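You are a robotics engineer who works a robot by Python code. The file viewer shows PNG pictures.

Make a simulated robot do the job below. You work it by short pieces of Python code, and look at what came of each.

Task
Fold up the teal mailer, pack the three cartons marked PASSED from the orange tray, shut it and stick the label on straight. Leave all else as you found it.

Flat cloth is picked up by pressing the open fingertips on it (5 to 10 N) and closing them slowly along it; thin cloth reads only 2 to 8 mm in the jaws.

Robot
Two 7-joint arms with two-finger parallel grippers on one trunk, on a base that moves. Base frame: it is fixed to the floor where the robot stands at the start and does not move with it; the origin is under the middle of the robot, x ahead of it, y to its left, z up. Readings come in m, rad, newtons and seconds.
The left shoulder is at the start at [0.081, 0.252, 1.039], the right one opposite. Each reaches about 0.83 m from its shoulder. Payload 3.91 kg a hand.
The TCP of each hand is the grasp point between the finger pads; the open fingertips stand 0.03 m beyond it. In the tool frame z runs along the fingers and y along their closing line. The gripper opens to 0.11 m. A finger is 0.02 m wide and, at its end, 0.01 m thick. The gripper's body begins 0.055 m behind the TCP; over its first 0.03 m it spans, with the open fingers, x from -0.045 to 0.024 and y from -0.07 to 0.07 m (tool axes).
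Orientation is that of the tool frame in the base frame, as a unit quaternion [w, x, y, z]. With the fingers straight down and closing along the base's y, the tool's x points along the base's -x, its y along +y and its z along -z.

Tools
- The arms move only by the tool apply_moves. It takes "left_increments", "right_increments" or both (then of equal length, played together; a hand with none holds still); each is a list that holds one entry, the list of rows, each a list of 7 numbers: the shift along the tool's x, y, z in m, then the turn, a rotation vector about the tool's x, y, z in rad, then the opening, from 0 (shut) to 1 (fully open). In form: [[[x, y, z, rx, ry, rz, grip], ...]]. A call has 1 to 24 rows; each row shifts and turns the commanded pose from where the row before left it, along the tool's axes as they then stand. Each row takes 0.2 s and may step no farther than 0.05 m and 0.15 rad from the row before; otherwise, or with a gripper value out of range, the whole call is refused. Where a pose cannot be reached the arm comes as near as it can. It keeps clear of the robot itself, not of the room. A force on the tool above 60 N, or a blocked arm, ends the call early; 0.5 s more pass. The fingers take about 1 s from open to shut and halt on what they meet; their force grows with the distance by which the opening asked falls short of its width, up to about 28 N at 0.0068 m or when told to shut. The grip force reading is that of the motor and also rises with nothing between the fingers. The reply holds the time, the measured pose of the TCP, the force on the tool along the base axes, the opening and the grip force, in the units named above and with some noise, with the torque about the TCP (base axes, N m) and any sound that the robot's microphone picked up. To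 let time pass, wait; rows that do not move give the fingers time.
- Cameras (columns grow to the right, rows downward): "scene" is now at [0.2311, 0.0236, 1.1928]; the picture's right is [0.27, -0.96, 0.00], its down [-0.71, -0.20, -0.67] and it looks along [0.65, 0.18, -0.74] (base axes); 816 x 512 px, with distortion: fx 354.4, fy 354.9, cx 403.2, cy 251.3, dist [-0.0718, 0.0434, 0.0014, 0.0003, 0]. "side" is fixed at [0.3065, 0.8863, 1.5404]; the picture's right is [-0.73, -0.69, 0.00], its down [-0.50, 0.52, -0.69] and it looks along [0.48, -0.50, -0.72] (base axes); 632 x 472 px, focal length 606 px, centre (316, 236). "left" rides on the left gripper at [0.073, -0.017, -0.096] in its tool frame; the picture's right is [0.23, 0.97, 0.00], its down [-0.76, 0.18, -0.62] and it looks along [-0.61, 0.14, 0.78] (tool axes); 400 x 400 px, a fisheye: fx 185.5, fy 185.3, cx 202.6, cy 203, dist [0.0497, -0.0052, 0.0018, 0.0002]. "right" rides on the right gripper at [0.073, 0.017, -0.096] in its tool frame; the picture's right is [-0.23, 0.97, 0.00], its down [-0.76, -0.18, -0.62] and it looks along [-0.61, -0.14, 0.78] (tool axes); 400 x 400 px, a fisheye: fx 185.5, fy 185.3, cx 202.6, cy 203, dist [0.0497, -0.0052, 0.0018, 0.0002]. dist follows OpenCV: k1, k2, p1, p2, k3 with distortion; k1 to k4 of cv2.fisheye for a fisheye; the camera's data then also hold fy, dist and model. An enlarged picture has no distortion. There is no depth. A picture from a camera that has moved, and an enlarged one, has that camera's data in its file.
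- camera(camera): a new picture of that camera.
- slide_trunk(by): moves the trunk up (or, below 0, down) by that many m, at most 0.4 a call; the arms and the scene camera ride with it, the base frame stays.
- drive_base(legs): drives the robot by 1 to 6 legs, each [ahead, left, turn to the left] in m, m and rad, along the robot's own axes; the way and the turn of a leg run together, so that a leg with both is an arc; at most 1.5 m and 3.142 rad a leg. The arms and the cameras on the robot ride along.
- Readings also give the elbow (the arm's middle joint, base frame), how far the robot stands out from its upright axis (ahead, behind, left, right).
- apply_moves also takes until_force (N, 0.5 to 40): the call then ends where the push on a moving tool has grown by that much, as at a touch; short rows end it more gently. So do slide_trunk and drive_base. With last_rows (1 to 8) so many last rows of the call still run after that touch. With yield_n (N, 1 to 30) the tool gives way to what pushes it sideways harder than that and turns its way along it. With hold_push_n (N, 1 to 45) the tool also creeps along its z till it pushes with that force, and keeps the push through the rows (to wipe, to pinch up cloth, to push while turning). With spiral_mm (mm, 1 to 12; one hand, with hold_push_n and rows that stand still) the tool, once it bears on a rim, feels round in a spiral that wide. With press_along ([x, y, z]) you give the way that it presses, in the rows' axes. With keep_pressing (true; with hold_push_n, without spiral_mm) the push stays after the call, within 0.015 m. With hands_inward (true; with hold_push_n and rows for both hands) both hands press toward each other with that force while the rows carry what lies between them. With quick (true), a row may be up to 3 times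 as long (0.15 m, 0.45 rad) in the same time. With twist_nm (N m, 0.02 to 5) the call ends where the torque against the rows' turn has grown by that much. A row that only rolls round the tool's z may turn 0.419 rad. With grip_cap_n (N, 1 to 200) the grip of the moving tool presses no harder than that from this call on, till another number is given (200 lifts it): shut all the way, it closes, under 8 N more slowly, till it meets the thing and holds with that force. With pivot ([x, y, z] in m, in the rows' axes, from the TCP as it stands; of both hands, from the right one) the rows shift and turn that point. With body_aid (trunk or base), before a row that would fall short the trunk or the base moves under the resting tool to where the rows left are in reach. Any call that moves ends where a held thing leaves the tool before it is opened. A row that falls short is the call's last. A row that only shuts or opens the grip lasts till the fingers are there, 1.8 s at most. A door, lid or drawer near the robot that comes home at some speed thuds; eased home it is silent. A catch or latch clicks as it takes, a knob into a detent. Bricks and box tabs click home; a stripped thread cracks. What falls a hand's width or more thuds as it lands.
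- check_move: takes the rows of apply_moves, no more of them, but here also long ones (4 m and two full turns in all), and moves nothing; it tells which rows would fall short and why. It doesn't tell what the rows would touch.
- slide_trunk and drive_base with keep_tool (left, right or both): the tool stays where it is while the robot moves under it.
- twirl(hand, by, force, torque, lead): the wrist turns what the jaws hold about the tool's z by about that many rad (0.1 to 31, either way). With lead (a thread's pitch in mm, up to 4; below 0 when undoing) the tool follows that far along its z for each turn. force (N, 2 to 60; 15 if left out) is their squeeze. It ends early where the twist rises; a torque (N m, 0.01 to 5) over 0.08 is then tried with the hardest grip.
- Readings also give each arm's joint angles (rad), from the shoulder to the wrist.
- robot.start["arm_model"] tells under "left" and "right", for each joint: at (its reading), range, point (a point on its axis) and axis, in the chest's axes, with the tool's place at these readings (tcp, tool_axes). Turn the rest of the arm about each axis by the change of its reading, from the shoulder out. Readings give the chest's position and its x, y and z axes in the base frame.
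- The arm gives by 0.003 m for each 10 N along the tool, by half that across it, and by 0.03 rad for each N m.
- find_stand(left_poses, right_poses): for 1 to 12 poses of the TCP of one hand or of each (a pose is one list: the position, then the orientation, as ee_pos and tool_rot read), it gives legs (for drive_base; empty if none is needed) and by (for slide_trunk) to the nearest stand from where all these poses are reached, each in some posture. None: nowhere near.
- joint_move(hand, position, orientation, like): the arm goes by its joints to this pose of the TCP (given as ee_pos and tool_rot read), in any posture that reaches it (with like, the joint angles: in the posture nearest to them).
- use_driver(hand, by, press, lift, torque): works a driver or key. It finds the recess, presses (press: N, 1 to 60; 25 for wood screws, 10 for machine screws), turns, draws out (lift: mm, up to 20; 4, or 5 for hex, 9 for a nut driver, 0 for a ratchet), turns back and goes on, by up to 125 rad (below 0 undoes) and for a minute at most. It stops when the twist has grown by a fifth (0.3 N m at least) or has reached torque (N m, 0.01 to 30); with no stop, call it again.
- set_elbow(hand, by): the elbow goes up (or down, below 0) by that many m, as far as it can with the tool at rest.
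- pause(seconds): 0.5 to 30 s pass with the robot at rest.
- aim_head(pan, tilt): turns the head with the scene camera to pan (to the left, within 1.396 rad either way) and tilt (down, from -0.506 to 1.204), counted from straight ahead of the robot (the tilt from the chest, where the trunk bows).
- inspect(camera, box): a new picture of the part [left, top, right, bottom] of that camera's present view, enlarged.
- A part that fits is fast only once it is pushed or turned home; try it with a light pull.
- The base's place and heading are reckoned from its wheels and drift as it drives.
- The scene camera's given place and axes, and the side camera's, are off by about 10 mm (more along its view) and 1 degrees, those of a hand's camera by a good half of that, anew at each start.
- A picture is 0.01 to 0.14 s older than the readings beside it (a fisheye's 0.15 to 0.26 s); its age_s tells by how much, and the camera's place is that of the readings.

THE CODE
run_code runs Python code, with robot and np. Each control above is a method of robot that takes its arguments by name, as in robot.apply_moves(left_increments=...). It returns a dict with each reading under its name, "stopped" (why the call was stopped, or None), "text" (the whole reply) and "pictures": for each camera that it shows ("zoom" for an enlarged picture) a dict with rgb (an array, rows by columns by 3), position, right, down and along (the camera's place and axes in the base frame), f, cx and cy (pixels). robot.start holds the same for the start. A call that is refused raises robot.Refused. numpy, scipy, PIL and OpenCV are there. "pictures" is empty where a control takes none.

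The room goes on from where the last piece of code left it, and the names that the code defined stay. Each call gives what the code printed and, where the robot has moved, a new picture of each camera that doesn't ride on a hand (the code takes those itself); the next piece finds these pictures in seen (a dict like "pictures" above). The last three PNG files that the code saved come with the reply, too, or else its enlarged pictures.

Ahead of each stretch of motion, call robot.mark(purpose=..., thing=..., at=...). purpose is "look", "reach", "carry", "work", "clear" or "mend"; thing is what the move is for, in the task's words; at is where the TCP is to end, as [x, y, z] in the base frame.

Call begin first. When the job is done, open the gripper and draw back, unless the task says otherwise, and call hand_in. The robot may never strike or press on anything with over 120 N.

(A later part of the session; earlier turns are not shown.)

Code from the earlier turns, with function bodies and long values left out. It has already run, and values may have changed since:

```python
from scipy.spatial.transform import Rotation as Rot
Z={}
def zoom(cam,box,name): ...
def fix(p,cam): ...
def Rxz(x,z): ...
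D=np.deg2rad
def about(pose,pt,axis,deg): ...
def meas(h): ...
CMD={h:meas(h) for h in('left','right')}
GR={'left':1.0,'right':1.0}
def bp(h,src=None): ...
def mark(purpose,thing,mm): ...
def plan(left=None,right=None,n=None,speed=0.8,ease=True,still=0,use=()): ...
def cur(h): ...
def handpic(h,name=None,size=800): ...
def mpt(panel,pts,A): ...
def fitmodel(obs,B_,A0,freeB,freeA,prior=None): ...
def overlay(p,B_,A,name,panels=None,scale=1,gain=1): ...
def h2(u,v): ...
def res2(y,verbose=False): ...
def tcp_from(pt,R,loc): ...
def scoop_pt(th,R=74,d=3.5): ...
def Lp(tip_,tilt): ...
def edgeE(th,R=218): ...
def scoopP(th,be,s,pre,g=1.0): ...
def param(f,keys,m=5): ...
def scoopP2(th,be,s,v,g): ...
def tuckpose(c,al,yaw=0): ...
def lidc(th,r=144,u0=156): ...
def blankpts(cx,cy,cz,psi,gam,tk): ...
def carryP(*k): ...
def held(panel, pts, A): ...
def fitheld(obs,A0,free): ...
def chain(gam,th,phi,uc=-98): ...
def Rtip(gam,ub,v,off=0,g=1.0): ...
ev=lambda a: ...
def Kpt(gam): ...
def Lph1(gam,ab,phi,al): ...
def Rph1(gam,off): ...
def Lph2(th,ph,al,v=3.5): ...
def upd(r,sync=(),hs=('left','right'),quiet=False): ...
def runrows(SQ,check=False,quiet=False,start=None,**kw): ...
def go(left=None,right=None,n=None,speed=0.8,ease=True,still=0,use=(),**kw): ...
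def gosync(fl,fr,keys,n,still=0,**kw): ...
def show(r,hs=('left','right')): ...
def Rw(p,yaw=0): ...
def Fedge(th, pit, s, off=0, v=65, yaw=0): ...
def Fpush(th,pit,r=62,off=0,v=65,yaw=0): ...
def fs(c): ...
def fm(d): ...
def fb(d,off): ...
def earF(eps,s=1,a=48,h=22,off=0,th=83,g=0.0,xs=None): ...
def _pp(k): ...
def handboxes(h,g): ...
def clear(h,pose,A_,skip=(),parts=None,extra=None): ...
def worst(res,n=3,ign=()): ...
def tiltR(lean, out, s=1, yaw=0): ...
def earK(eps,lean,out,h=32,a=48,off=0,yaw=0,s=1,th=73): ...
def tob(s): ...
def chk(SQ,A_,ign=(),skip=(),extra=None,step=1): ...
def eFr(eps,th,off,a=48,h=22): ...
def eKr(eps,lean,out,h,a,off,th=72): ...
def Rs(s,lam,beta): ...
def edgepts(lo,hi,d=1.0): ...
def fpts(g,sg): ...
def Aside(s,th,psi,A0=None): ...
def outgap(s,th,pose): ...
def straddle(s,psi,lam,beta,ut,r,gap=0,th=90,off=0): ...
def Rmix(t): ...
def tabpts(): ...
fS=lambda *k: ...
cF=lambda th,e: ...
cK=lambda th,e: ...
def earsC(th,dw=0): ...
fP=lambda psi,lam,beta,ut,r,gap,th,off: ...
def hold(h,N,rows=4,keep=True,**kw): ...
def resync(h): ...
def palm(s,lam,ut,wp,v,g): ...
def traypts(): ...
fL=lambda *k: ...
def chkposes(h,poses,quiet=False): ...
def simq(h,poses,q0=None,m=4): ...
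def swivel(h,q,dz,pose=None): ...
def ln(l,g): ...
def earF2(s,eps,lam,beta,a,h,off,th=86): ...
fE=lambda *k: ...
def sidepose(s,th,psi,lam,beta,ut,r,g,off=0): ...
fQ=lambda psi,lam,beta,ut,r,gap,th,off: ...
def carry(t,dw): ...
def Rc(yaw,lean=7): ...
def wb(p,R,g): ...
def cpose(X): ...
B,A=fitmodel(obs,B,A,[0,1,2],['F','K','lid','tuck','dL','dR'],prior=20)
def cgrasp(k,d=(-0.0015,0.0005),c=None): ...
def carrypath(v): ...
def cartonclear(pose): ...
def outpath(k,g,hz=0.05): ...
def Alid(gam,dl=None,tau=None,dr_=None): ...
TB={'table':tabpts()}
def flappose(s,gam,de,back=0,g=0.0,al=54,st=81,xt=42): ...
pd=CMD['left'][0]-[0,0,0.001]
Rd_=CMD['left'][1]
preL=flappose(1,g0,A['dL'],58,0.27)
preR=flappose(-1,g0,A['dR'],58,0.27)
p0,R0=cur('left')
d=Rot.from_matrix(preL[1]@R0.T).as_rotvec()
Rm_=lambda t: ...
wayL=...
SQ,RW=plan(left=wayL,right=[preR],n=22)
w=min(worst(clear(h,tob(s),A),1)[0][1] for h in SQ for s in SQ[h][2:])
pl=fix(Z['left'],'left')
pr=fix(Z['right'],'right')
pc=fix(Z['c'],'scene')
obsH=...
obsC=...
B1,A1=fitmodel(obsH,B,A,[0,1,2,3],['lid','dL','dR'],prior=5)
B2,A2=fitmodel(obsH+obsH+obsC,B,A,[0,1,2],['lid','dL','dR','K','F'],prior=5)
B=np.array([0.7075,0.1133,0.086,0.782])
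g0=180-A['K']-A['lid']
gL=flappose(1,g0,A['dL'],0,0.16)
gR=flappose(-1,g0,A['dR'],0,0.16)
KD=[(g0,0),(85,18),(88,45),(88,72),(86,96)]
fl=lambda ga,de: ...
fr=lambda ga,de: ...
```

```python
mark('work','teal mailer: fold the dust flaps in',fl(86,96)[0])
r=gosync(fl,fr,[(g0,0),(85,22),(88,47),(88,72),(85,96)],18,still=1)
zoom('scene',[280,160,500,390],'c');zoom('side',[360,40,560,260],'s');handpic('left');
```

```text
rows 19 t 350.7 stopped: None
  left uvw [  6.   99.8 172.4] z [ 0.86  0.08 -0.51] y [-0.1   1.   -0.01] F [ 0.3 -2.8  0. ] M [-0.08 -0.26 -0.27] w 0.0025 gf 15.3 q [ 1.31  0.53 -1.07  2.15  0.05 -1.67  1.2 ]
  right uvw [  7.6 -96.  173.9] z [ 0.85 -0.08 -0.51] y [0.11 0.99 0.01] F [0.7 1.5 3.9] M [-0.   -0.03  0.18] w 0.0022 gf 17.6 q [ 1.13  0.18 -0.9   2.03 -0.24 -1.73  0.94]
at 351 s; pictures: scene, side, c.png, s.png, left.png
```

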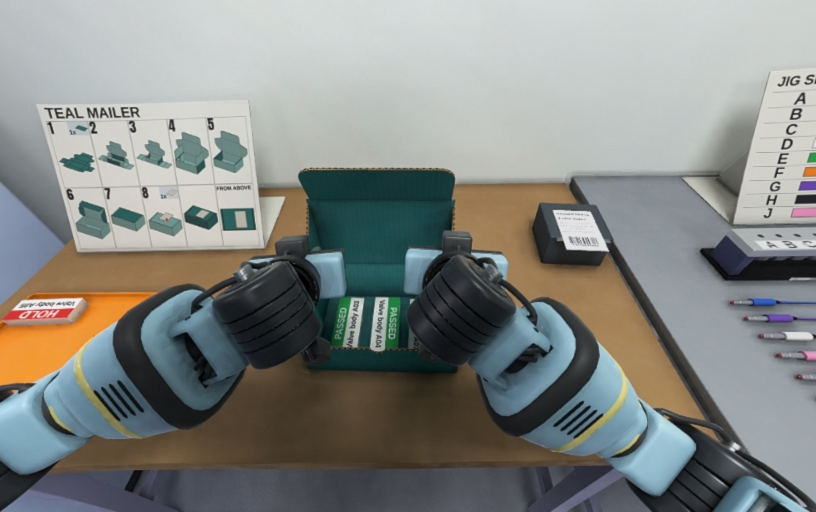

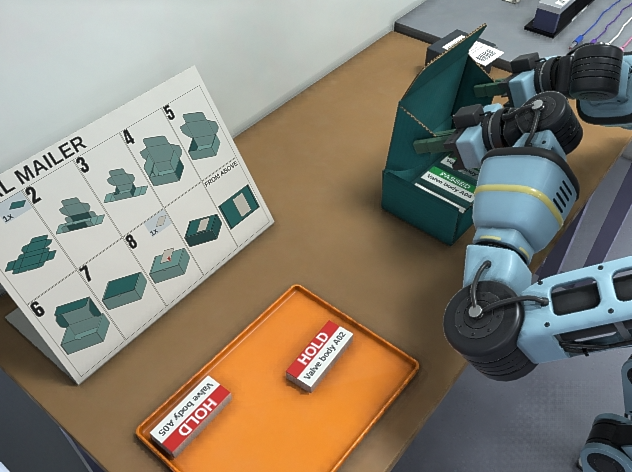

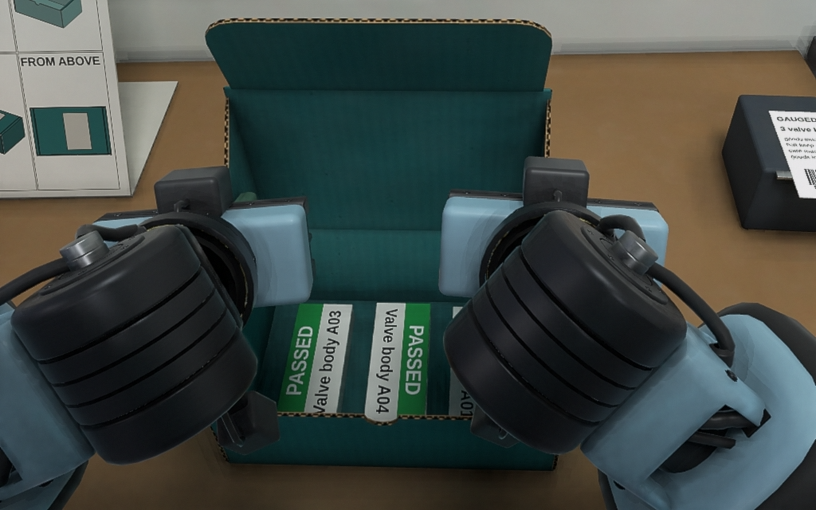

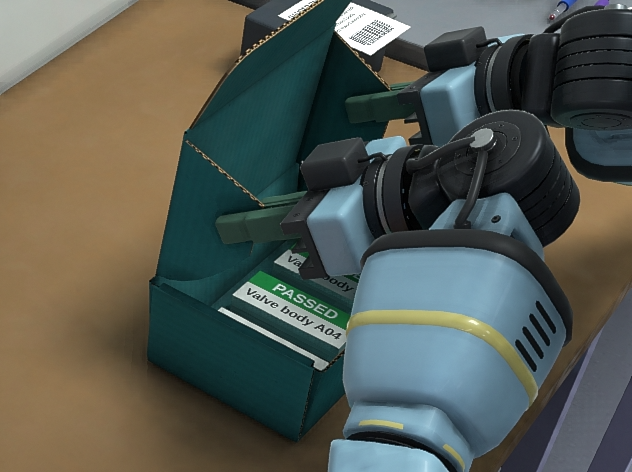

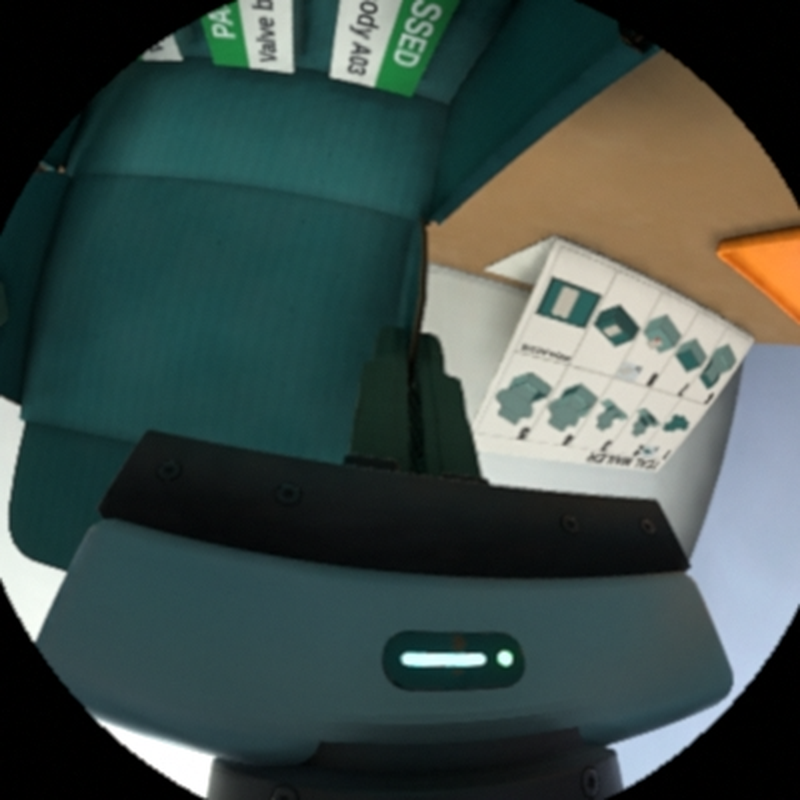

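```python
pc=fix(Z['c'],'scene');psd=fix(Z['s'],'side');pl=fix(Z['left'],'left')
obs=[(pc,'oL',(-75,116,-1.5),(229,462)),(pc,'oR',(-75,-116,-1.5),(556,468)),(pc,'F',(-155,11,-1.5),(362,415)),(pc,'F',(-155,-11,-1.5),(399,416)),(pc,'lid',(300,105,-1.5),(224,89)),(pc,'lid',(300,-105,-1.5),(551,90)),(pc,'tuck',(376,82,-1.5),(232,20)),(pc,'tuck',(376,-82,-1.5),(527,21)),
(psd,'oL',(-75,116,-1.5),(296,440)),(psd,'oL',(75,116,-1.5),(149,359)),(psd,'lid',(300,105,-1.5),(187,134)),(psd,'dL',(268,176.5,-1.5),(266,207)),(psd,'dR',(268,-176.5,-1.5),(392,89)),(psd,'oL',(75,197.5,-1.5),(151,283))]
Bq,Aq=fitmodel(obs,B,Alid(85,96),[0,1,2],['K','F','lid','tuck','dL','dR'],prior=5);print(Bq-B)
overlay(pc,Bq,Aq,'ov')
Bq[1]+=0.002
B,A=Bq,Aq
for h in('left','right'): print(h,bp(h)[0].round(1),cur(h)[0].round(1),bp(h)[1][:,1].round(3))
print(180-A['K']-A['lid'],mpt('K',[(156,0,-1.4)],A),flappose(1,180-A['K']-A['lid'],96)[0],flappose(-1,180-A['K']-A['lid'],96)[0])
```

```text
B [0.7119 0.117  0.0557 0.782 ] {'K': 82.1, 'F': 83.1, 'lid': 14.9, 'tuck': 18.2, 'dL': 99.3, 'dR': 91.9} sd [0.    0.    0.002 1.246 0.418 1.836 0.917 1.408 1.674] res [[2, -2], [-1, -1], [3, 0], [1, 0], [2, -2], [0, -2], [-4, 0], [-3, -1], [2, 1], [-1, -1], [0, -1], [-2, -2], [4, 6], [4, 2]]
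[ 0.0044  0.0037 -0.0303  0.    ]
left [ -1.7  94.5 172.4] [ -0.2  92.9 172.7] [-0.129  0.992 -0.006]
right [   5.8 -101.2  173.9] [   5.8 -103.3  172.7] [0.077 0.997 0.015]
83.01381083828869 [[85.3015  0.     79.8175]] [  7.8761  98.1723 169.7011] [  7.8761 -98.1723 169.7011]
at 351 s; pictures: ov.png
```

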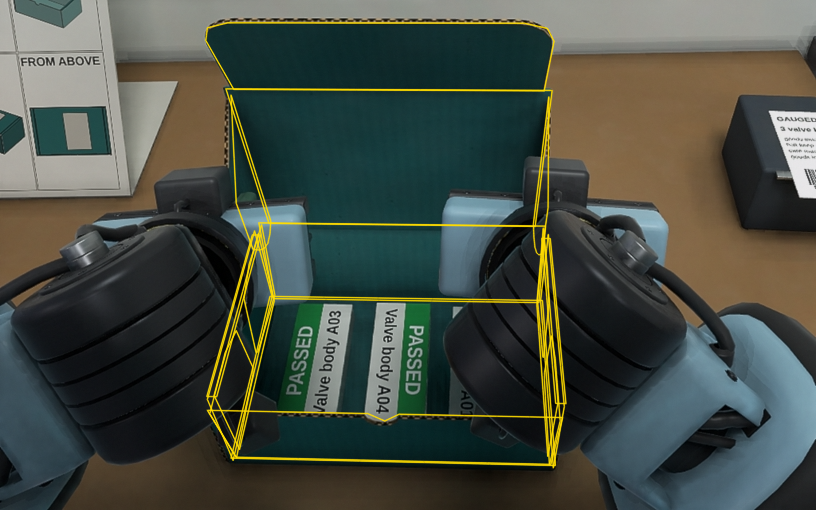

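```python
obs2=obs+[(pc,'K',(156,0,0),(391,229.5)),(pc,'base',(72.5,0,0),(400,302))]
A.update(K=84.6,F=85,pitch=0)
Bq,Aq=fitmodel(obs2,B,A,[0,1,2],['lid','tuck','dL','dR','pitch'],prior=5);Bq[1]+=0.001
B,A=Bq,Aq;A['pitch']=0
gam=180-A['K']-A['lid'];H=mpt('K',[(156,0,-1.4)],A)[0];print(gam,H)
cL,cR=cur('left'),cur('right')
fl2=lambda d:about(cL,H,[0,1,0],-d);fr2=lambda d:about(cR,H,[0,1,0],-d)
dd=gam-56;print(fl2(dd)[0],fr2(dd)[0],worst(clear('left',fl2(dd)+(0,),Alid(56),extra=TB),3,ign=('dL',)))
mark('work','teal mailer: lower the lid until the dust flaps are caught',fl2(dd)[0])
r=gosync(fl2,fr2,[(0,),(dd/2,),(dd,)],10,still=1,until_force=14)
print(r['right_elbow'],r['left_elbow'])
zoom('side',[360,40,560,260],'s');handpic('left');handpic('right')
```

```text
B [0.7104 0.1176 0.0571 0.782 ] {'lid': 10.9, 'tuck': 20.1, 'dL': 97.4, 'dR': 94.5, 'pitch': 0.2} sd [0.    0.    0.002 0.247 0.516 0.921 1.015 0.203] res [[0, 0], [-2, 1], [3, -2], [0, -3], [0, -2], [-1, -2], [-6, 0], [-4, -1], [3, 2], [0, 0], [0, -1], [-2, -1], [4, 6], [5, 3], [8, -1], [4, -1]]
84.5467818706727 [81.7169  0.     80.2361]
[-33.0476  93.2504 123.1194] [ -28.06   -103.012   125.8327] [('F/body', 21), ('eFL/body', 23), ('oL/body', 24)]
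rows 11 t 353.7 stopped: None
  left uvw [-32.6  95.7 121.8] z [ 0.99  0.11 -0.04] y [-0.11  0.99 -0.06] F [-0.1 -1.   0.2] M [-0.02 -0.19 -0.23] w 0.0025 gf 16.1 q [ 1.09  0.61 -1.32  2.11 -0.76 -1.44  1.55]
  right uvw [ -28.  -100.9  128.8] z [ 1.   -0.06 -0.04] y [0.06 1.   0.05] F [0.4 2.1 3.8] M [-0.08 -0.07  0.11] w 0.0022 gf 17.7 q [ 0.95  0.32 -1.17  2.   -0.88 -1.42  1.33]
[0.4293, -0.2767, 0.8551] [0.376, 0.4711, 0.9101]
at 354 s; pictures: scene, side, s.png, left.png, right.png
```

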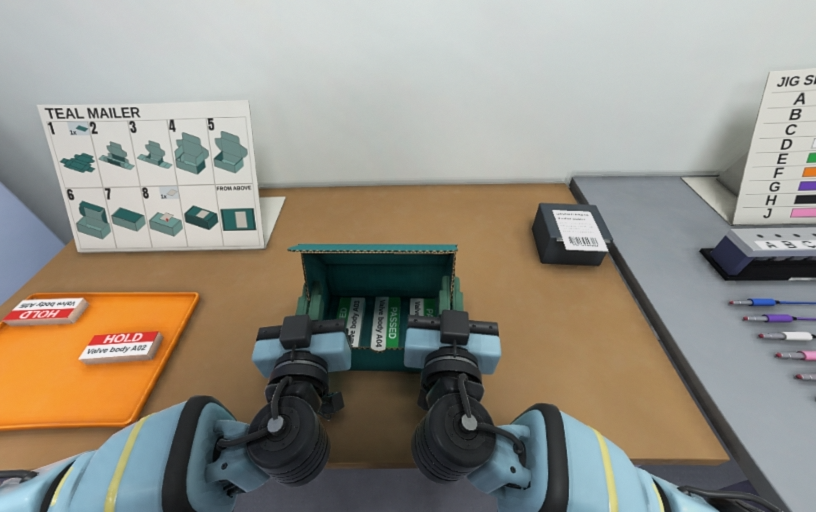

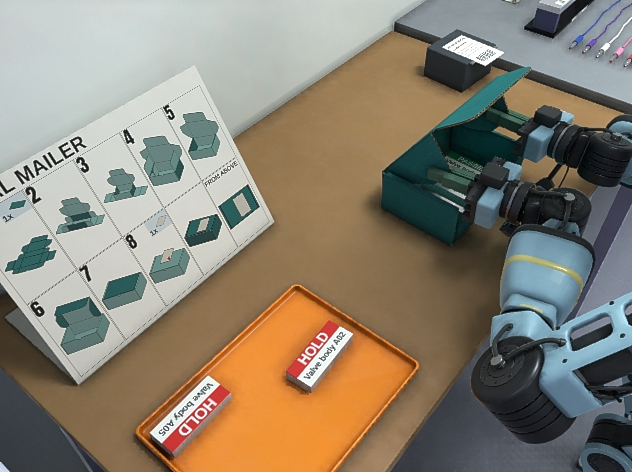

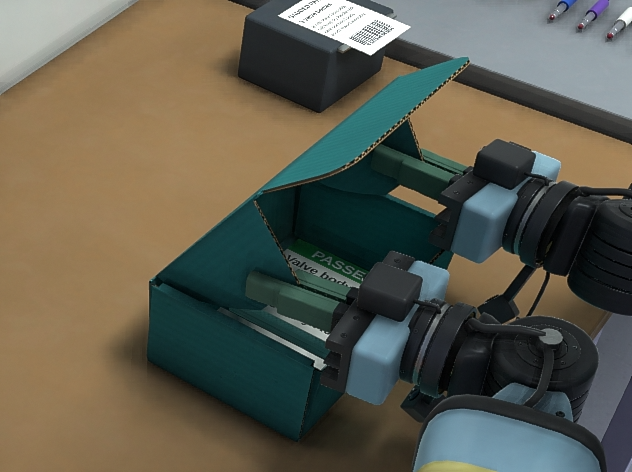

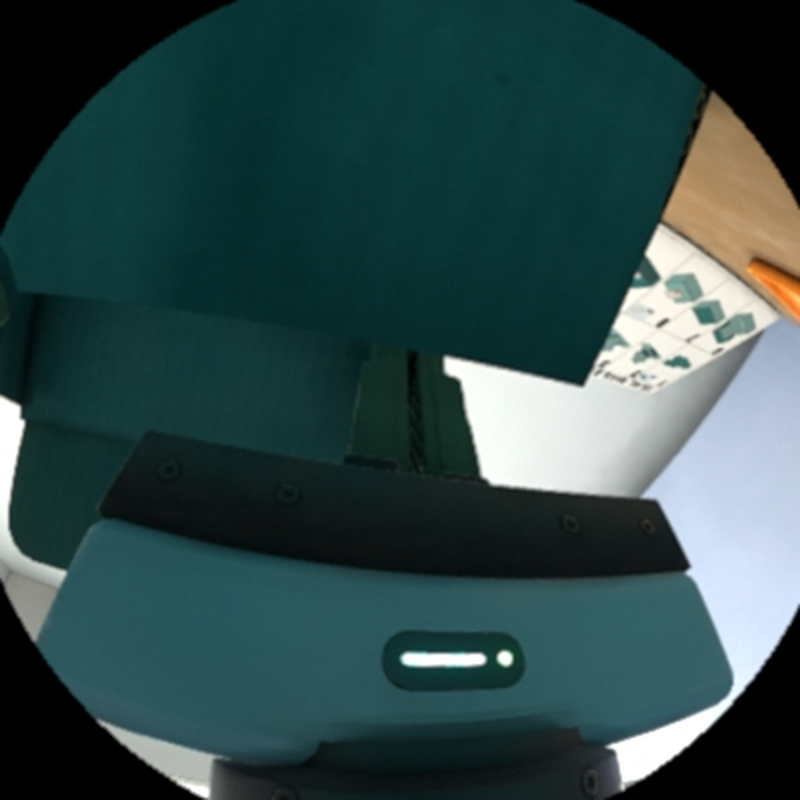

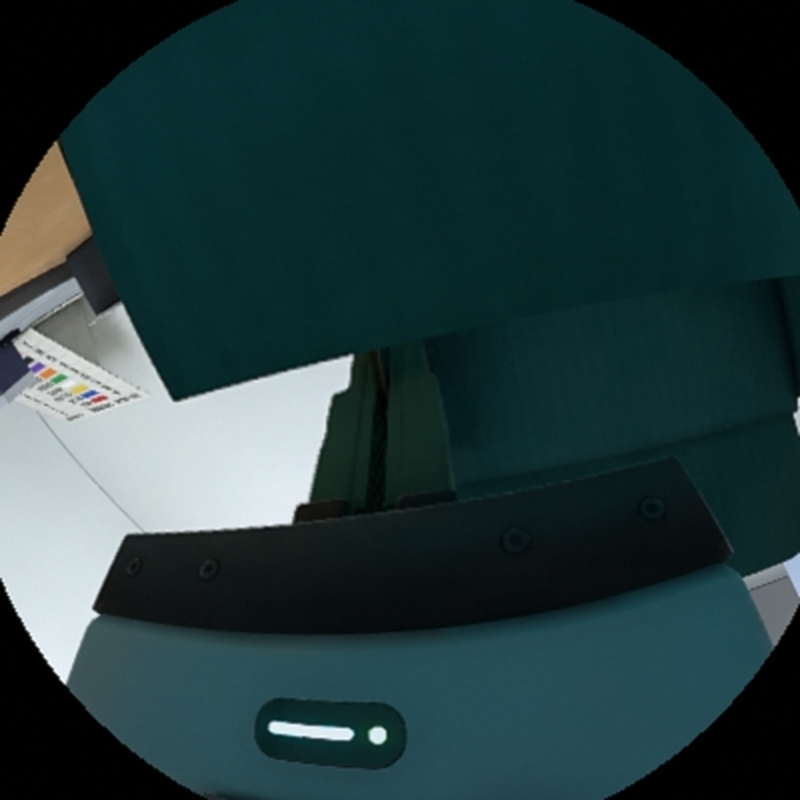

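```python
zoom('scene',[275,230,485,385],'c')
def planegap(panel,pose,Aq,sg,lo,hi,u0):
    P,Pn,Pr=mpt(panel,[(u0,0,-3),(u0,0,-4),(u0+1,0,-3)],Aq);Q=fpts(pose[2],sg)@pose[1].T+pose[0];rr=(Q-P)@(Pr-P);m=(rr>lo)&(rr<hi)
    return ((Q[m]-P)@(Pn-P)).min() if m.any() else 99
def tuckpose(gam,tau,lam,r,g,off=0,v=35):
    Aq=Alid(gam,None,tau);R=tiltR(lam,0);P,Pn=mpt('tuck',[(300+r,v,-3),(300+r,v,-4)],Aq)
    p=P-R@np.array([0,-(55*g+5),30]);return (p+(Pn-P)*(off-planegap('tuck',(p,R,g),Aq,-1,0,76,300)),R,g)
def lidgap(gam,pose): return planegap('lid',pose,Alid(gam),1,0,146,156)
KT=[(56,20,2,52,0.62,8),(56,35,2,52,0.62,0),(56,58,1,52,0.62,0),(56,80,0,52,0.62,0),(56,100,-2,52,0.62,0)]
for k in KT:
    p=tuckpose(*k);print(k[:2],p[0].round(0),round(lidgap(k[0],p),1),worst(clear('left',p,Alid(k[0],None,k[1])),3))
for lam in(-6,-4,-2,0,3): print(lam,[round(lidgap(56,tuckpose(56,100,lam,52,g)),1) for g in(0.56,0.6,0.64,0.68)])
```

```text
(56, 20) [  5.  35. 272.] 99 [('tuck/f-', 8), ('tuck/f-2', 25), ('lid/f-', 49)]
(56, 35) [ -8.  35. 253.] 39.7 [('tuck/f-', 0), ('tuck/f-2', 21), ('lid/f+', 34)]
(56, 58) [-12.  35. 230.] 16.6 [('tuck/f-', 0), ('lid/f+', 17), ('tuck/f+', 20)]
(56, 80) [ -9.  35. 212.] 8.5 [('tuck/f-', 0), ('lid/f+', 9), ('lid/f+2', 22)]
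(56, 100) [  0.  35. 196.] 5.5 [('tuck/f-', 0), ('lid/f+', 6), ('tuck/f-2', 17)]
-6 [np.float64(-2.7), np.float64(0.6), np.float64(4.0), np.float64(7.4)]
-4 [np.float64(-1.3), np.float64(2.2), np.float64(5.7), np.float64(9.2)]
-2 [np.float64(0.2), np.float64(3.7), np.float64(7.3), np.float64(10.8)]
0 [np.float64(1.5), np.float64(5.2), np.float64(8.8), np.float64(12.5)]
3 [np.float64(3.4), np.float64(7.2), np.float64(11.0), np.float64(14.7)]
at 354 s; pictures: c.png
```

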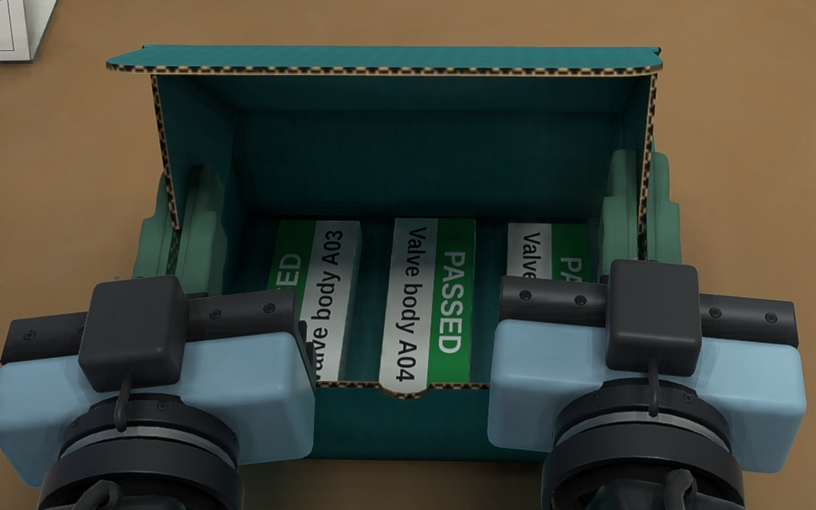

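```python
pc=fix(Z['c'],'scene');psd=fix(Z['s'],'side')
obs=[(pc,'F',(-155,11,-1.5),(379,385)),(pc,'F',(-155,-11,-1.5),(430,386)),(pc,'lid',(300,105,-3),(143,46)),(pc,'lid',(300,-105,-3),(659,48)),(pc,'tuck',(376,82,-1.5),(140,69)),(pc,'tuck',(376,-82,-1.5),(628,71)),(pc,'dL',(268,176.5,-1.5),(175,228)),
(psd,'oL',(-75,116,-1.5),(297,440)),(psd,'oL',(75,116,-1.5),(149,359)),(psd,'lid',(300,105,-1.5),(255,194)),(psd,'dL',(268,176.5,-1.5),(298,283)),(psd,'dR',(268,-176.5,-1.5),(422,160)),(psd,'oL',(75,197.5,-1.5),(151,283)),(psd,'tuck',(371,-95,-1.5),(468,59))]
Bq,Aq=fitmodel(obs,B,Alid(56),[0,1,2],['lid','tuck','dL','dR','K'],prior=4);print(Bq-B)
Bq[1]+=0.001;B,A=Bq,Aq;gam=180-A['K']-A['lid'];print(gam)
p0,R0=cur('left');e=tuckpose(gam,A['tuck'],2,52,0.6,9);d=Rot.from_matrix(e[1]@R0.T).as_rotvec();print(np.degrees(np.linalg.norm(d)));Rm_=lambda t:Rot.from_rotvec(d*t).as_matrix()@R0
Lw=[(p0-R0[:,2]*48+[0,6,0],R0,0.18),((-108,130,160),Rm_(0.13),0.22),((-108,150,235),Rm_(0.45),0.4),((-60,105,295),Rm_(0.8),0.55),((-5,48,297),Rm_(0.98),0.6),e]
GR0=GR['left'];GR['left']=0.18;SQ,RW=plan(left=Lw,n=24);GR['left']=GR0;print(len(SQ['left']))
chk(SQ,dict(A,dL=89),step=2,extra={'table':tabpts()})
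KT=[(gam,A['tuck'],2,52,0.6,9),(gam,36,2,52,0.6,-1),(gam,58,1,52,0.6,-1.5),(gam,80,0,52,0.6,-1.5),(gam,100,-3,52,0.57,-1.5)]
pend=tuckpose(*KT[-1]);H=mpt('K',[(156,0,-1.4)],A)[0]
P_=Lw+[tuckpose(*k) for k in KT[1:]]+[about(pend,H,[0,1,0],-x) for x in(16,32)]
chkposes('left',P_)
for (q,er,el),p in zip(simq('left',P_),P_): print('  ',np.round(p[0]),q.round(2),round(er,3),el.round(2))
```

```text
B [0.7109 0.1173 0.0659 0.782 ] {'lid': 43.2, 'tuck': 17.1, 'dL': 95.6, 'dR': 89.6, 'K': 82.1} sd [0.    0.    0.002 0.518 0.362 0.341 1.123 0.39 ] res [[1, -2], [2, -3], [4, -2], [1, -3], [1, 0], [-9, 0], [1, -2], [3, 2], [0, 0], [4, 3], [-1, 3], [4, 4], [5, 4], [4, -1]]
[ 0.0005 -0.0012  0.0088  0.    ]
54.71559432671153
123.38931521636383
24
l 0 [-55.  94. 124.] 0.18 [('dL/f+', -2), ('dL/f+2', 12), ('dL/f-', 17)]
l 2 [-98. 108. 137.] 0.2 [('dL/f-', 30), ('dL/f+', 32), ('sL/f+', 42)]
l 4 [-108.  132.  166.] 0.23 [('dL/f-', 47), ('dL/f+', 59), ('F/f-', 66)]
l 6 [-108.  141.  190.] 0.29 [('dL/f-', 62), ('tuck/f-', 62), ('tuck/f+', 69)]
l 8 [-108.  147.  212.] 0.34 [('tuck/f-', 55), ('tuck/f+', 62), ('tuck/f-2', 66)]
l 10 [-108.  150.  233.] 0.39 [('tuck/f-', 51), ('tuck/f+', 58), ('tuck/f-2', 65)]
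l 12 [-104.  146.  254.] 0.44 [('tuck/f-', 46), ('tuck/f+', 51), ('tuck/f-2', 63)]
l 14 [-91. 135. 275.] 0.48 [('tuck/f-', 38), ('tuck/f+', 43), ('tuck/f-2', 58)]
l 16 [-74. 118. 290.] 0.52 [('tuck/f-', 30), ('tuck/f+', 42), ('tuck/f-2', 53)]
l 18 [-54.  99. 295.] 0.56 [('tuck/f-', 22), ('tuck/f+', 45), ('tuck/f-2', 46)]
l 20 [-23.  68. 297.] 0.58 [('tuck/f-', 16), ('tuck/f-2', 41), ('tuck/f+', 62)]
l 22 [  2.  40. 285.] 0.6 [('tuck/f-', 17), ('tuck/f-2', 34), ('lid/f-', 63)]
l 23 [  6.  35. 271.] 0.6 [('tuck/f-', 9), ('tuck/f-2', 25), ('lid/f-', 50)]
left hand would fall short: row 3, 4, 5 (row 3: joint 4 at its end (1 is at the shoulder); short by 0.079 m and 0.698 rad; another posture of the arm reaches the last pose; with body_aid the robot looks for a place from which the rows are in reach)
   [-80.  95. 125.] [ 1.01  0.62 -1.34  2.24 -0.84 -1.53  1.5 ] 0.0 [0.35 0.47 0.89]
   [-108  130  160] [ 1.07  0.87 -1.29  2.51 -0.53 -1.45  1.28] 0.002 [0.34 0.54 0.95]
   [-108  150  235] [ 1.58  1.12 -1.1   2.51  0.71 -1.29  0.67] 0.054 [0.35 0.59 1.07]
   [-60 105 295] [ 2.01  0.72 -1.16  2.02  1.49 -1.65 -0.05] 0.0 [0.46 0.51 1.14]
   [ -5  48 297] [ 2.13  0.37 -1.31  1.5   1.6  -1.82 -0.42] 0.0 [0.52 0.41 1.18]
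   [  6.  35. 271.] [ 2.13  0.32 -1.38  1.43  1.6  -1.78 -0.48] 0.0 [0.53 0.4  1.17]
   [ -9.  35. 248.] [ 2.11  0.35 -1.42  1.53  1.6  -1.73 -0.42] 0.0 [0.53 0.41 1.16]
   [-12.  35. 225.] [ 2.09  0.36 -1.46  1.54  1.6  -1.69 -0.41] 0.0 [0.53 0.41 1.16]
   [ -8.  35. 207.] [ 2.07  0.35 -1.5   1.51  1.6  -1.66 -0.43] 0.0 [0.53 0.41 1.15]
   [  1.  35. 191.] [ 2.05  0.33 -1.52  1.43  1.63 -1.65 -0.49] 0.0 [0.53 0.4  1.14]
   [-27.  35. 164.] [ 2.04  0.44 -1.6   1.79  1.35 -1.49 -0.23] 0.0 [0.52 0.43 1.14]
   [-45.  35. 129.] [ 2.    0.48 -1.72  2.03  0.96 -1.44  0.03] 0.0 [0.51 0.44 1.12]
at 354 s; pictures: scene, side
```

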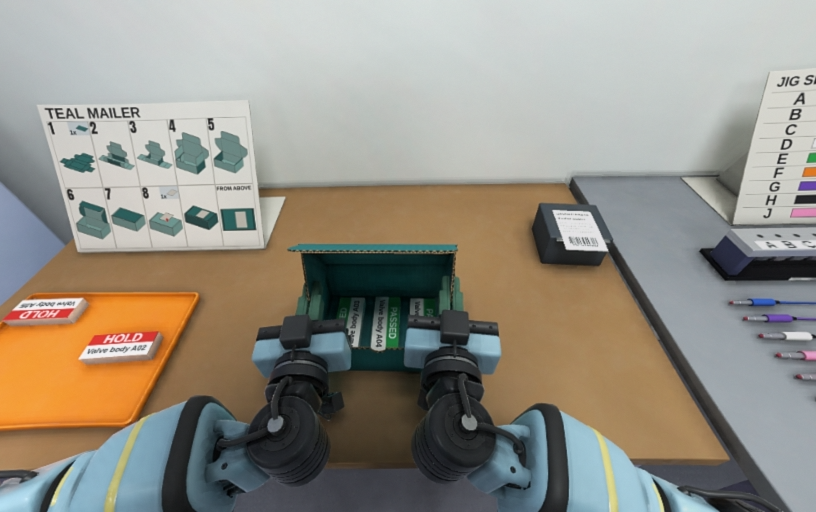

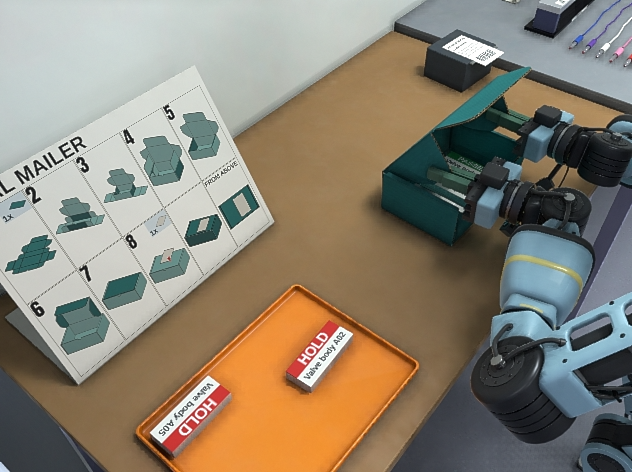

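```python
import inspect as _i, dis
names=['go','plan','runrows','gosync','hold','chkposes','simq','chk','tiltR','tuckpose','Alid','about','W','wb','bp','cur','resync','mark','zoom','handpic','fitmodel','overlay','mpt','lidgap','planegap','fpts','param','Rs','Rw','Rc','tob','show','upd','meas','flappose','swivel','clear','worst']
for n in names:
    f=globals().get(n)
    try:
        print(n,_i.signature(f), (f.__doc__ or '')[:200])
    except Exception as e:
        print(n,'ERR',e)
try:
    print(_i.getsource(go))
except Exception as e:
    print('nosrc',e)
print(B,A,gam)
print(GR)
print(bp('left'),bp('right'))
```

```text
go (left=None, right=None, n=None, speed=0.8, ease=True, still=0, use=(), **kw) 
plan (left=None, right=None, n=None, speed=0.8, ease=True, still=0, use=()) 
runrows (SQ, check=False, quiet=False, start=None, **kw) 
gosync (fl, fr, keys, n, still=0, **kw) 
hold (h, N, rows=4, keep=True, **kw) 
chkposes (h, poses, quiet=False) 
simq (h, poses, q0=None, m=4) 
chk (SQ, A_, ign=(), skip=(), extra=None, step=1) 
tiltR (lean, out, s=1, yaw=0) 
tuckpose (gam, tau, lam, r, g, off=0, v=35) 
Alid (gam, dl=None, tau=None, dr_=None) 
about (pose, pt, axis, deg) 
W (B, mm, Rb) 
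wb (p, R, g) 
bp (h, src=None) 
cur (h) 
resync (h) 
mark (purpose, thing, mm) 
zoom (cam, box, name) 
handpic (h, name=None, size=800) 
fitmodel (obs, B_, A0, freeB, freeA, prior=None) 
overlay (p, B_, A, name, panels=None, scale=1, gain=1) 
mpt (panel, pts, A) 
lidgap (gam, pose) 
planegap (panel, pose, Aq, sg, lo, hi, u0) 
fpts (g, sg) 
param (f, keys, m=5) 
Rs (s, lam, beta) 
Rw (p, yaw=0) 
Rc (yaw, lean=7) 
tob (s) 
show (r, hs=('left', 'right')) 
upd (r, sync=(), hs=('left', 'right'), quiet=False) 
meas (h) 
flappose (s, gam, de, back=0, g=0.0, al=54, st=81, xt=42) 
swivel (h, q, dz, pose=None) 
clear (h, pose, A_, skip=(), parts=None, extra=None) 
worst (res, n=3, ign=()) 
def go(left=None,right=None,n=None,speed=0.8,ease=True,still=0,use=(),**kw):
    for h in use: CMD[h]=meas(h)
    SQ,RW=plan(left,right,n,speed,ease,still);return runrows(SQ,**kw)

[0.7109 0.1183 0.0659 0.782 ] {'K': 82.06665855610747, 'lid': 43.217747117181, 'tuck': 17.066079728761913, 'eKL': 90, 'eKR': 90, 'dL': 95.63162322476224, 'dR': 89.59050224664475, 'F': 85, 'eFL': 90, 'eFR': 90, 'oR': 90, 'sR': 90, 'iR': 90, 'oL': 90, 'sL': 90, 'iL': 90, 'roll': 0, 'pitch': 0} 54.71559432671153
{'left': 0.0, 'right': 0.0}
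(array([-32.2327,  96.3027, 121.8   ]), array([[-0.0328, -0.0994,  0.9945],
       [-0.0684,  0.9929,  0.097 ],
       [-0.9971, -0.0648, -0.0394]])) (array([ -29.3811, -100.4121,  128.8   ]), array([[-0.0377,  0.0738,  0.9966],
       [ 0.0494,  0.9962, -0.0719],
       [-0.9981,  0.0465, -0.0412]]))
at 354 s; pictures: none, as the robot has not moved
```

```python
from PIL import Image
p=robot.camera(camera='scene')['pictures']['scene']; Image.fromarray(p['rgb']).resize((1632,1024)).save('scene.png')
p2=robot.camera(camera='side')['pictures']['side']; Image.fromarray(p2['rgb']).resize((1264,944)).save('side.png')
```

```text
at 354 s; pictures: scene.png, side.png
```

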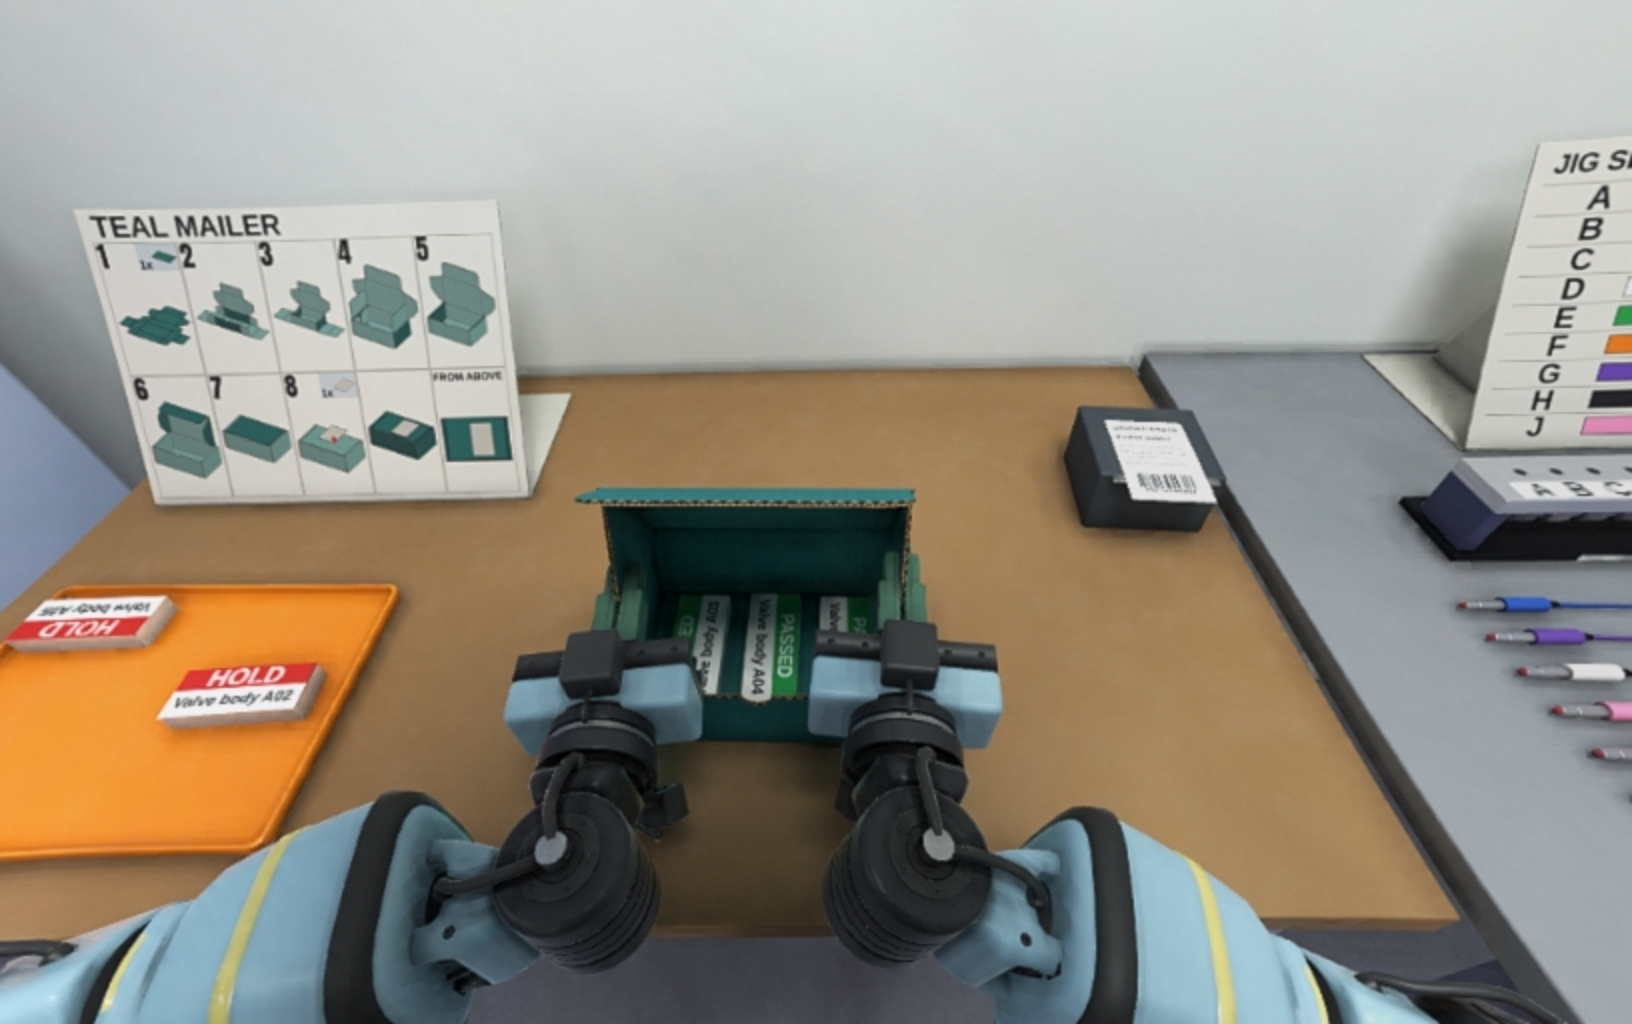

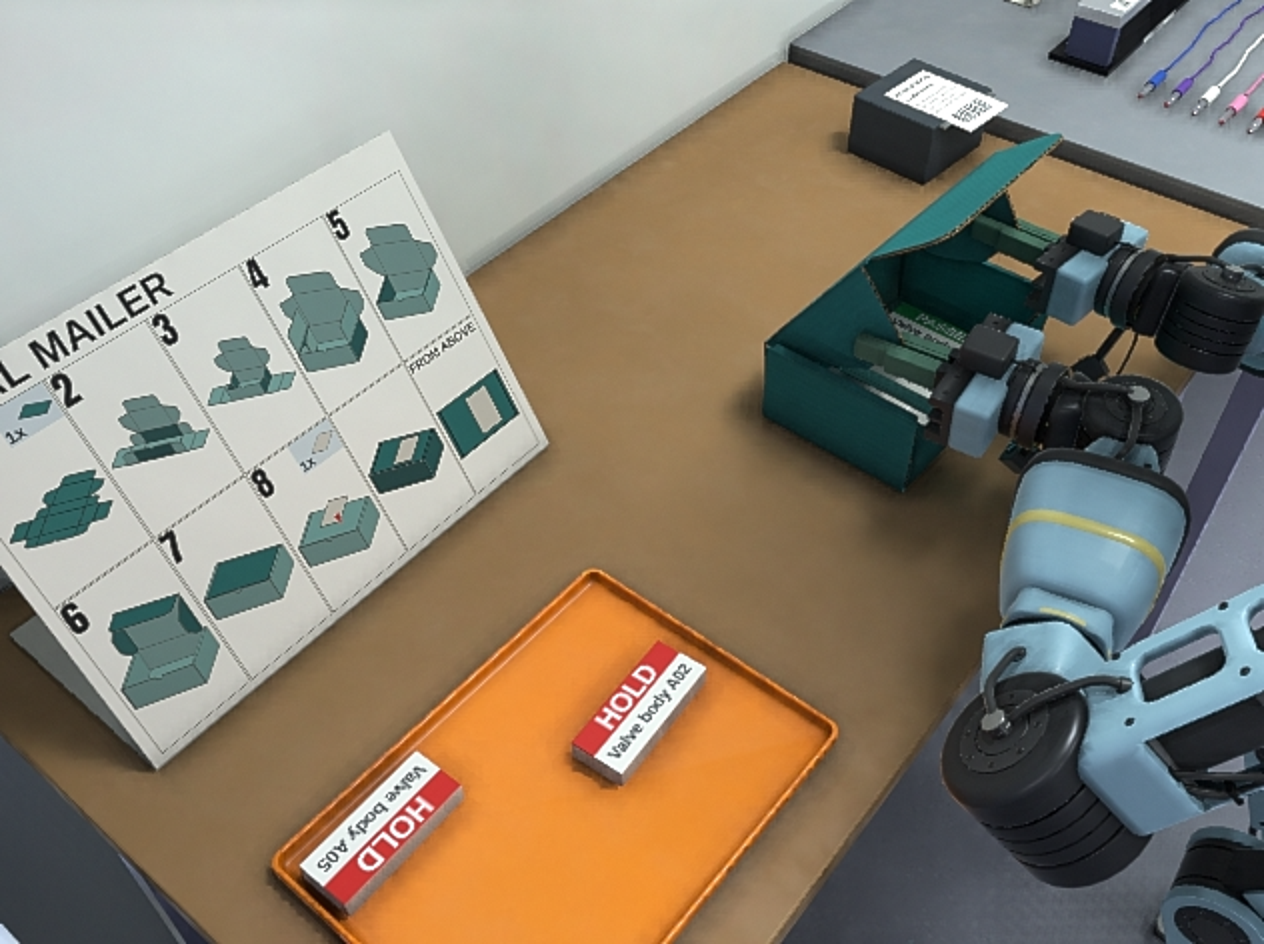

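```python
p0,R0=cur('left'); t0=tuckpose(gam,A['tuck'],2,52,0.6,9); print(t0[0])
dR=Rot.from_matrix(t0[1]@R0.T).as_rotvec()
Rf=lambda f:Rot.from_rotvec(dR*f).as_matrix()@R0
pb=p0-R0[:,2]*48
Lw=[(pb,R0,0.18),((-78,150,140),Rf(0.12),0.2),((-45,178,205),Rf(0.5),0.35),((-12,140,288),Rf(0.88),0.55),((4,70,296),Rf(1),0.6),t0]
g0=GR['left'];GR['left']=0.18
SQ,RW=plan(left=Lw);GR['left']=g0
runrows(SQ,check=True)
chk(SQ,A)
for q,e,el in simq('left',Lw): print(q.round(2),round(float(np.linalg.norm(e)),4),np.round(el,2))
```

```text
[  6.3201  35.     271.3515]
rows 25 step 0.68 every row is in reach
l 0 [-58.  89. 124.] 0.18 [('dL/f+', 2), ('dL/f-', 14), ('dL/f+2', 15)]
l 1 [-81.  90. 126.] 0.18 [('dL/f+', 13), ('dL/f-', 18), ('sL/f+', 31)]
l 2 [-80. 113. 131.] 0.19 [('dL/f-', 10), ('dL/f+', 28), ('dL/f-2', 35)]
l 3 [-78. 144. 137.] 0.2 [('dL/f-', 26), ('sL/f-', 41), ('oL/f-', 41)]
l 4 [-77. 154. 144.] 0.21 [('dL/f-', 34), ('sL/f-', 47), ('oL/f-', 47)]
l 5 [-75. 161. 151.] 0.23 [('dL/f-', 38), ('dL/f-2', 52), ('sL/f-', 53)]
l 6 [-71. 166. 159.] 0.25 [('dL/f-', 40), ('dL/f-2', 56), ('sL/f-', 59)]
l 7 [-67. 170. 167.] 0.27 [('dL/f-', 43), ('dL/f-2', 59), ('sL/f-', 65)]
l 8 [-62. 174. 175.] 0.29 [('dL/f-', 44), ('dL/f-2', 62), ('lid/f-', 65)]
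l 9 [-57. 176. 184.] 0.31 [('dL/f-', 46), ('lid/f-', 62), ('tuck/f-', 63)]
l 10 [-51. 178. 193.] 0.32 [('dL/f-', 47), ('lid/f-', 59), ('tuck/f-', 59)]
l 11 [-47. 178. 202.] 0.34 [('dL/f-', 48), ('tuck/f-', 56), ('lid/f-', 56)]
l 12 [-42. 178. 211.] 0.37 [('dL/f-', 50), ('tuck/f-', 52), ('lid/f-', 54)]
l 13 [-39. 176. 222.] 0.39 [('tuck/f-', 47), ('tuck/f-2', 50), ('lid/f-', 53)]
l 14 [-35. 173. 235.] 0.42 [('tuck/f-', 42), ('tuck/f-2', 45), ('lid/f-', 52)]
l 15 [-31. 169. 247.] 0.44 [('tuck/f-', 37), ('tuck/f-2', 42), ('lid/f-', 54)]
l 16 [-27. 164. 259.] 0.47 [('tuck/f-', 33), ('tuck/f-2', 41), ('lid/f-', 57)]
l 17 [-23. 158. 270.] 0.49 [('tuck/f-', 29), ('tuck/f-2', 41), ('lid/f-', 61)]
l 18 [-19. 151. 279.] 0.52 [('tuck/f-', 27), ('tuck/f-2', 42), ('lid/f-', 65)]
l 19 [-14. 143. 286.] 0.54 [('tuck/f-', 27), ('tuck/f-2', 43), ('lid/f-', 68)]
l 20 [ -8. 128. 291.] 0.56 [('tuck/f-', 23), ('tuck/f-2', 42), ('lid/f-', 69)]
l 21 [ -0.  97. 295.] 0.58 [('tuck/f-', 23), ('tuck/f-2', 43), ('lid/f-', 71)]
l 22 [  4.  66. 295.] 0.6 [('tuck/f-', 27), ('tuck/f-2', 46), ('lid/f-', 72)]
l 23 [  6.  45. 281.] 0.6 [('tuck/f-', 17), ('tuck/f-2', 33), ('lid/f-', 58)]
l 24 [  6.  35. 271.] 0.6 [('tuck/f-', 9), ('tuck/f-2', 25), ('lid/f-', 50)]
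[ 1.01  0.6  -1.35  2.23 -0.85 -1.54  1.49] 0.0 [0.36 0.47 0.89]
[ 1.08  0.92 -1.28  2.4  -0.53 -1.33  1.38] 0.0 [0.33 0.55 0.96]
[ 1.7   1.14 -1.28  2.33  0.84 -1.06  0.43] 0.0 [0.35 0.59 1.09]
[ 2.12  0.71 -1.33  1.76  1.59 -1.64 -0.37] 0.0 [0.47 0.51 1.17]
[ 2.2   0.4  -1.42  1.47  1.67 -1.79 -0.52] 0.0 [0.52 0.42 1.19]
[ 2.18  0.32 -1.46  1.43  1.65 -1.73 -0.48] 0.0 [0.53 0.4  1.19]
at 354 s; pictures: scene, side
```

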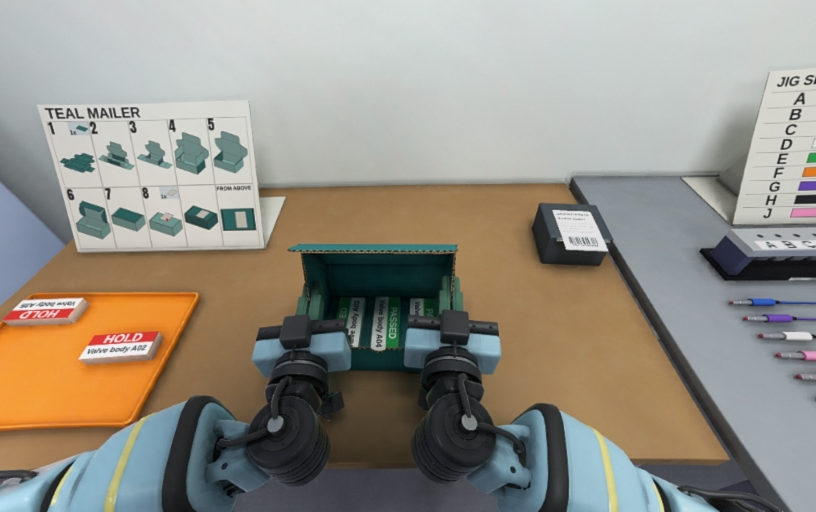

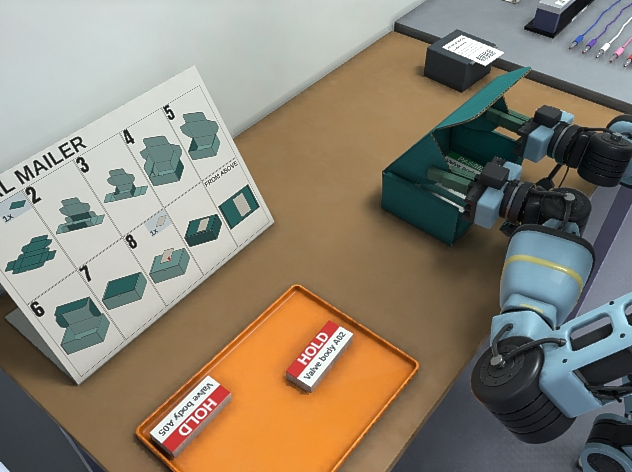

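```python
mark('reach','tuck flap of the mailer lid',t0[0])
r=robot.apply_moves(left_increments=[[[0,0,0,0,0,0,0.18]]]);upd(r);GR['left']=0.18
SQ,RW=plan(left=Lw)
r=runrows(SQ)
show(r)
print(bp('left')[0],bp('right')[0])
handpic('left','hl.png')
```

```text
t 354.3 stopped: None
  left uvw [-31.9  97.1 120.8] z [ 0.99  0.1  -0.04] y [-0.1   0.99 -0.07] F [-0.2  1.6 -0.1] M [ 0.04 -0.03 -0.03] w 0.0195 gf 0.2 q [ 1.09  0.61 -1.32  2.11 -0.77 -1.45  1.55]
  right uvw [ -29.5 -100.4  128.5] z [ 1.   -0.07 -0.04] y [0.07 1.   0.05] F [-0.4  1.   2.9] M [-0.07 -0.18  0.14] w 0.0025 gf 17.8 q [ 0.95  0.32 -1.17  2.   -0.89 -1.42  1.33]
rows 25 t 360.8 stopped: None
  left uvw [  7.5  37.8 267.8] z [ 0.03  0.01 -1.  ] y [1.   0.   0.03] F [ 0.4 -0.2 -0.6] M [ 0.    0.03 -0.02] w 0.0663 gf 0.1 q [ 2.14  0.33 -1.43  1.44  1.62 -1.75 -0.48]
t 360.8 stopped: None
  left uvw [  7.5  37.8 267.8] z [ 0.03  0.01 -1.  ] y [1.   0.   0.03] F [ 0.4 -0.2 -0.6] M [ 0.    0.03 -0.02] w 0.0663 gf 0.1 q [ 2.14  0.33 -1.43  1.44  1.62 -1.75 -0.48]
  right uvw [ -29.7 -100.8  128.3] z [ 1.   -0.07 -0.04] y [0.07 1.   0.05] F [-0.5 -1.   2.8] M [ 0.06 -0.24  0.11] w 0.0025 gf 17.6 q [ 0.94  0.32 -1.17  1.99 -0.89 -1.41  1.34]
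[  7.4982  37.7592 267.8   ] [ -29.7068 -100.7914  128.3   ]
at 361 s; pictures: scene, side, hl.png.png
```

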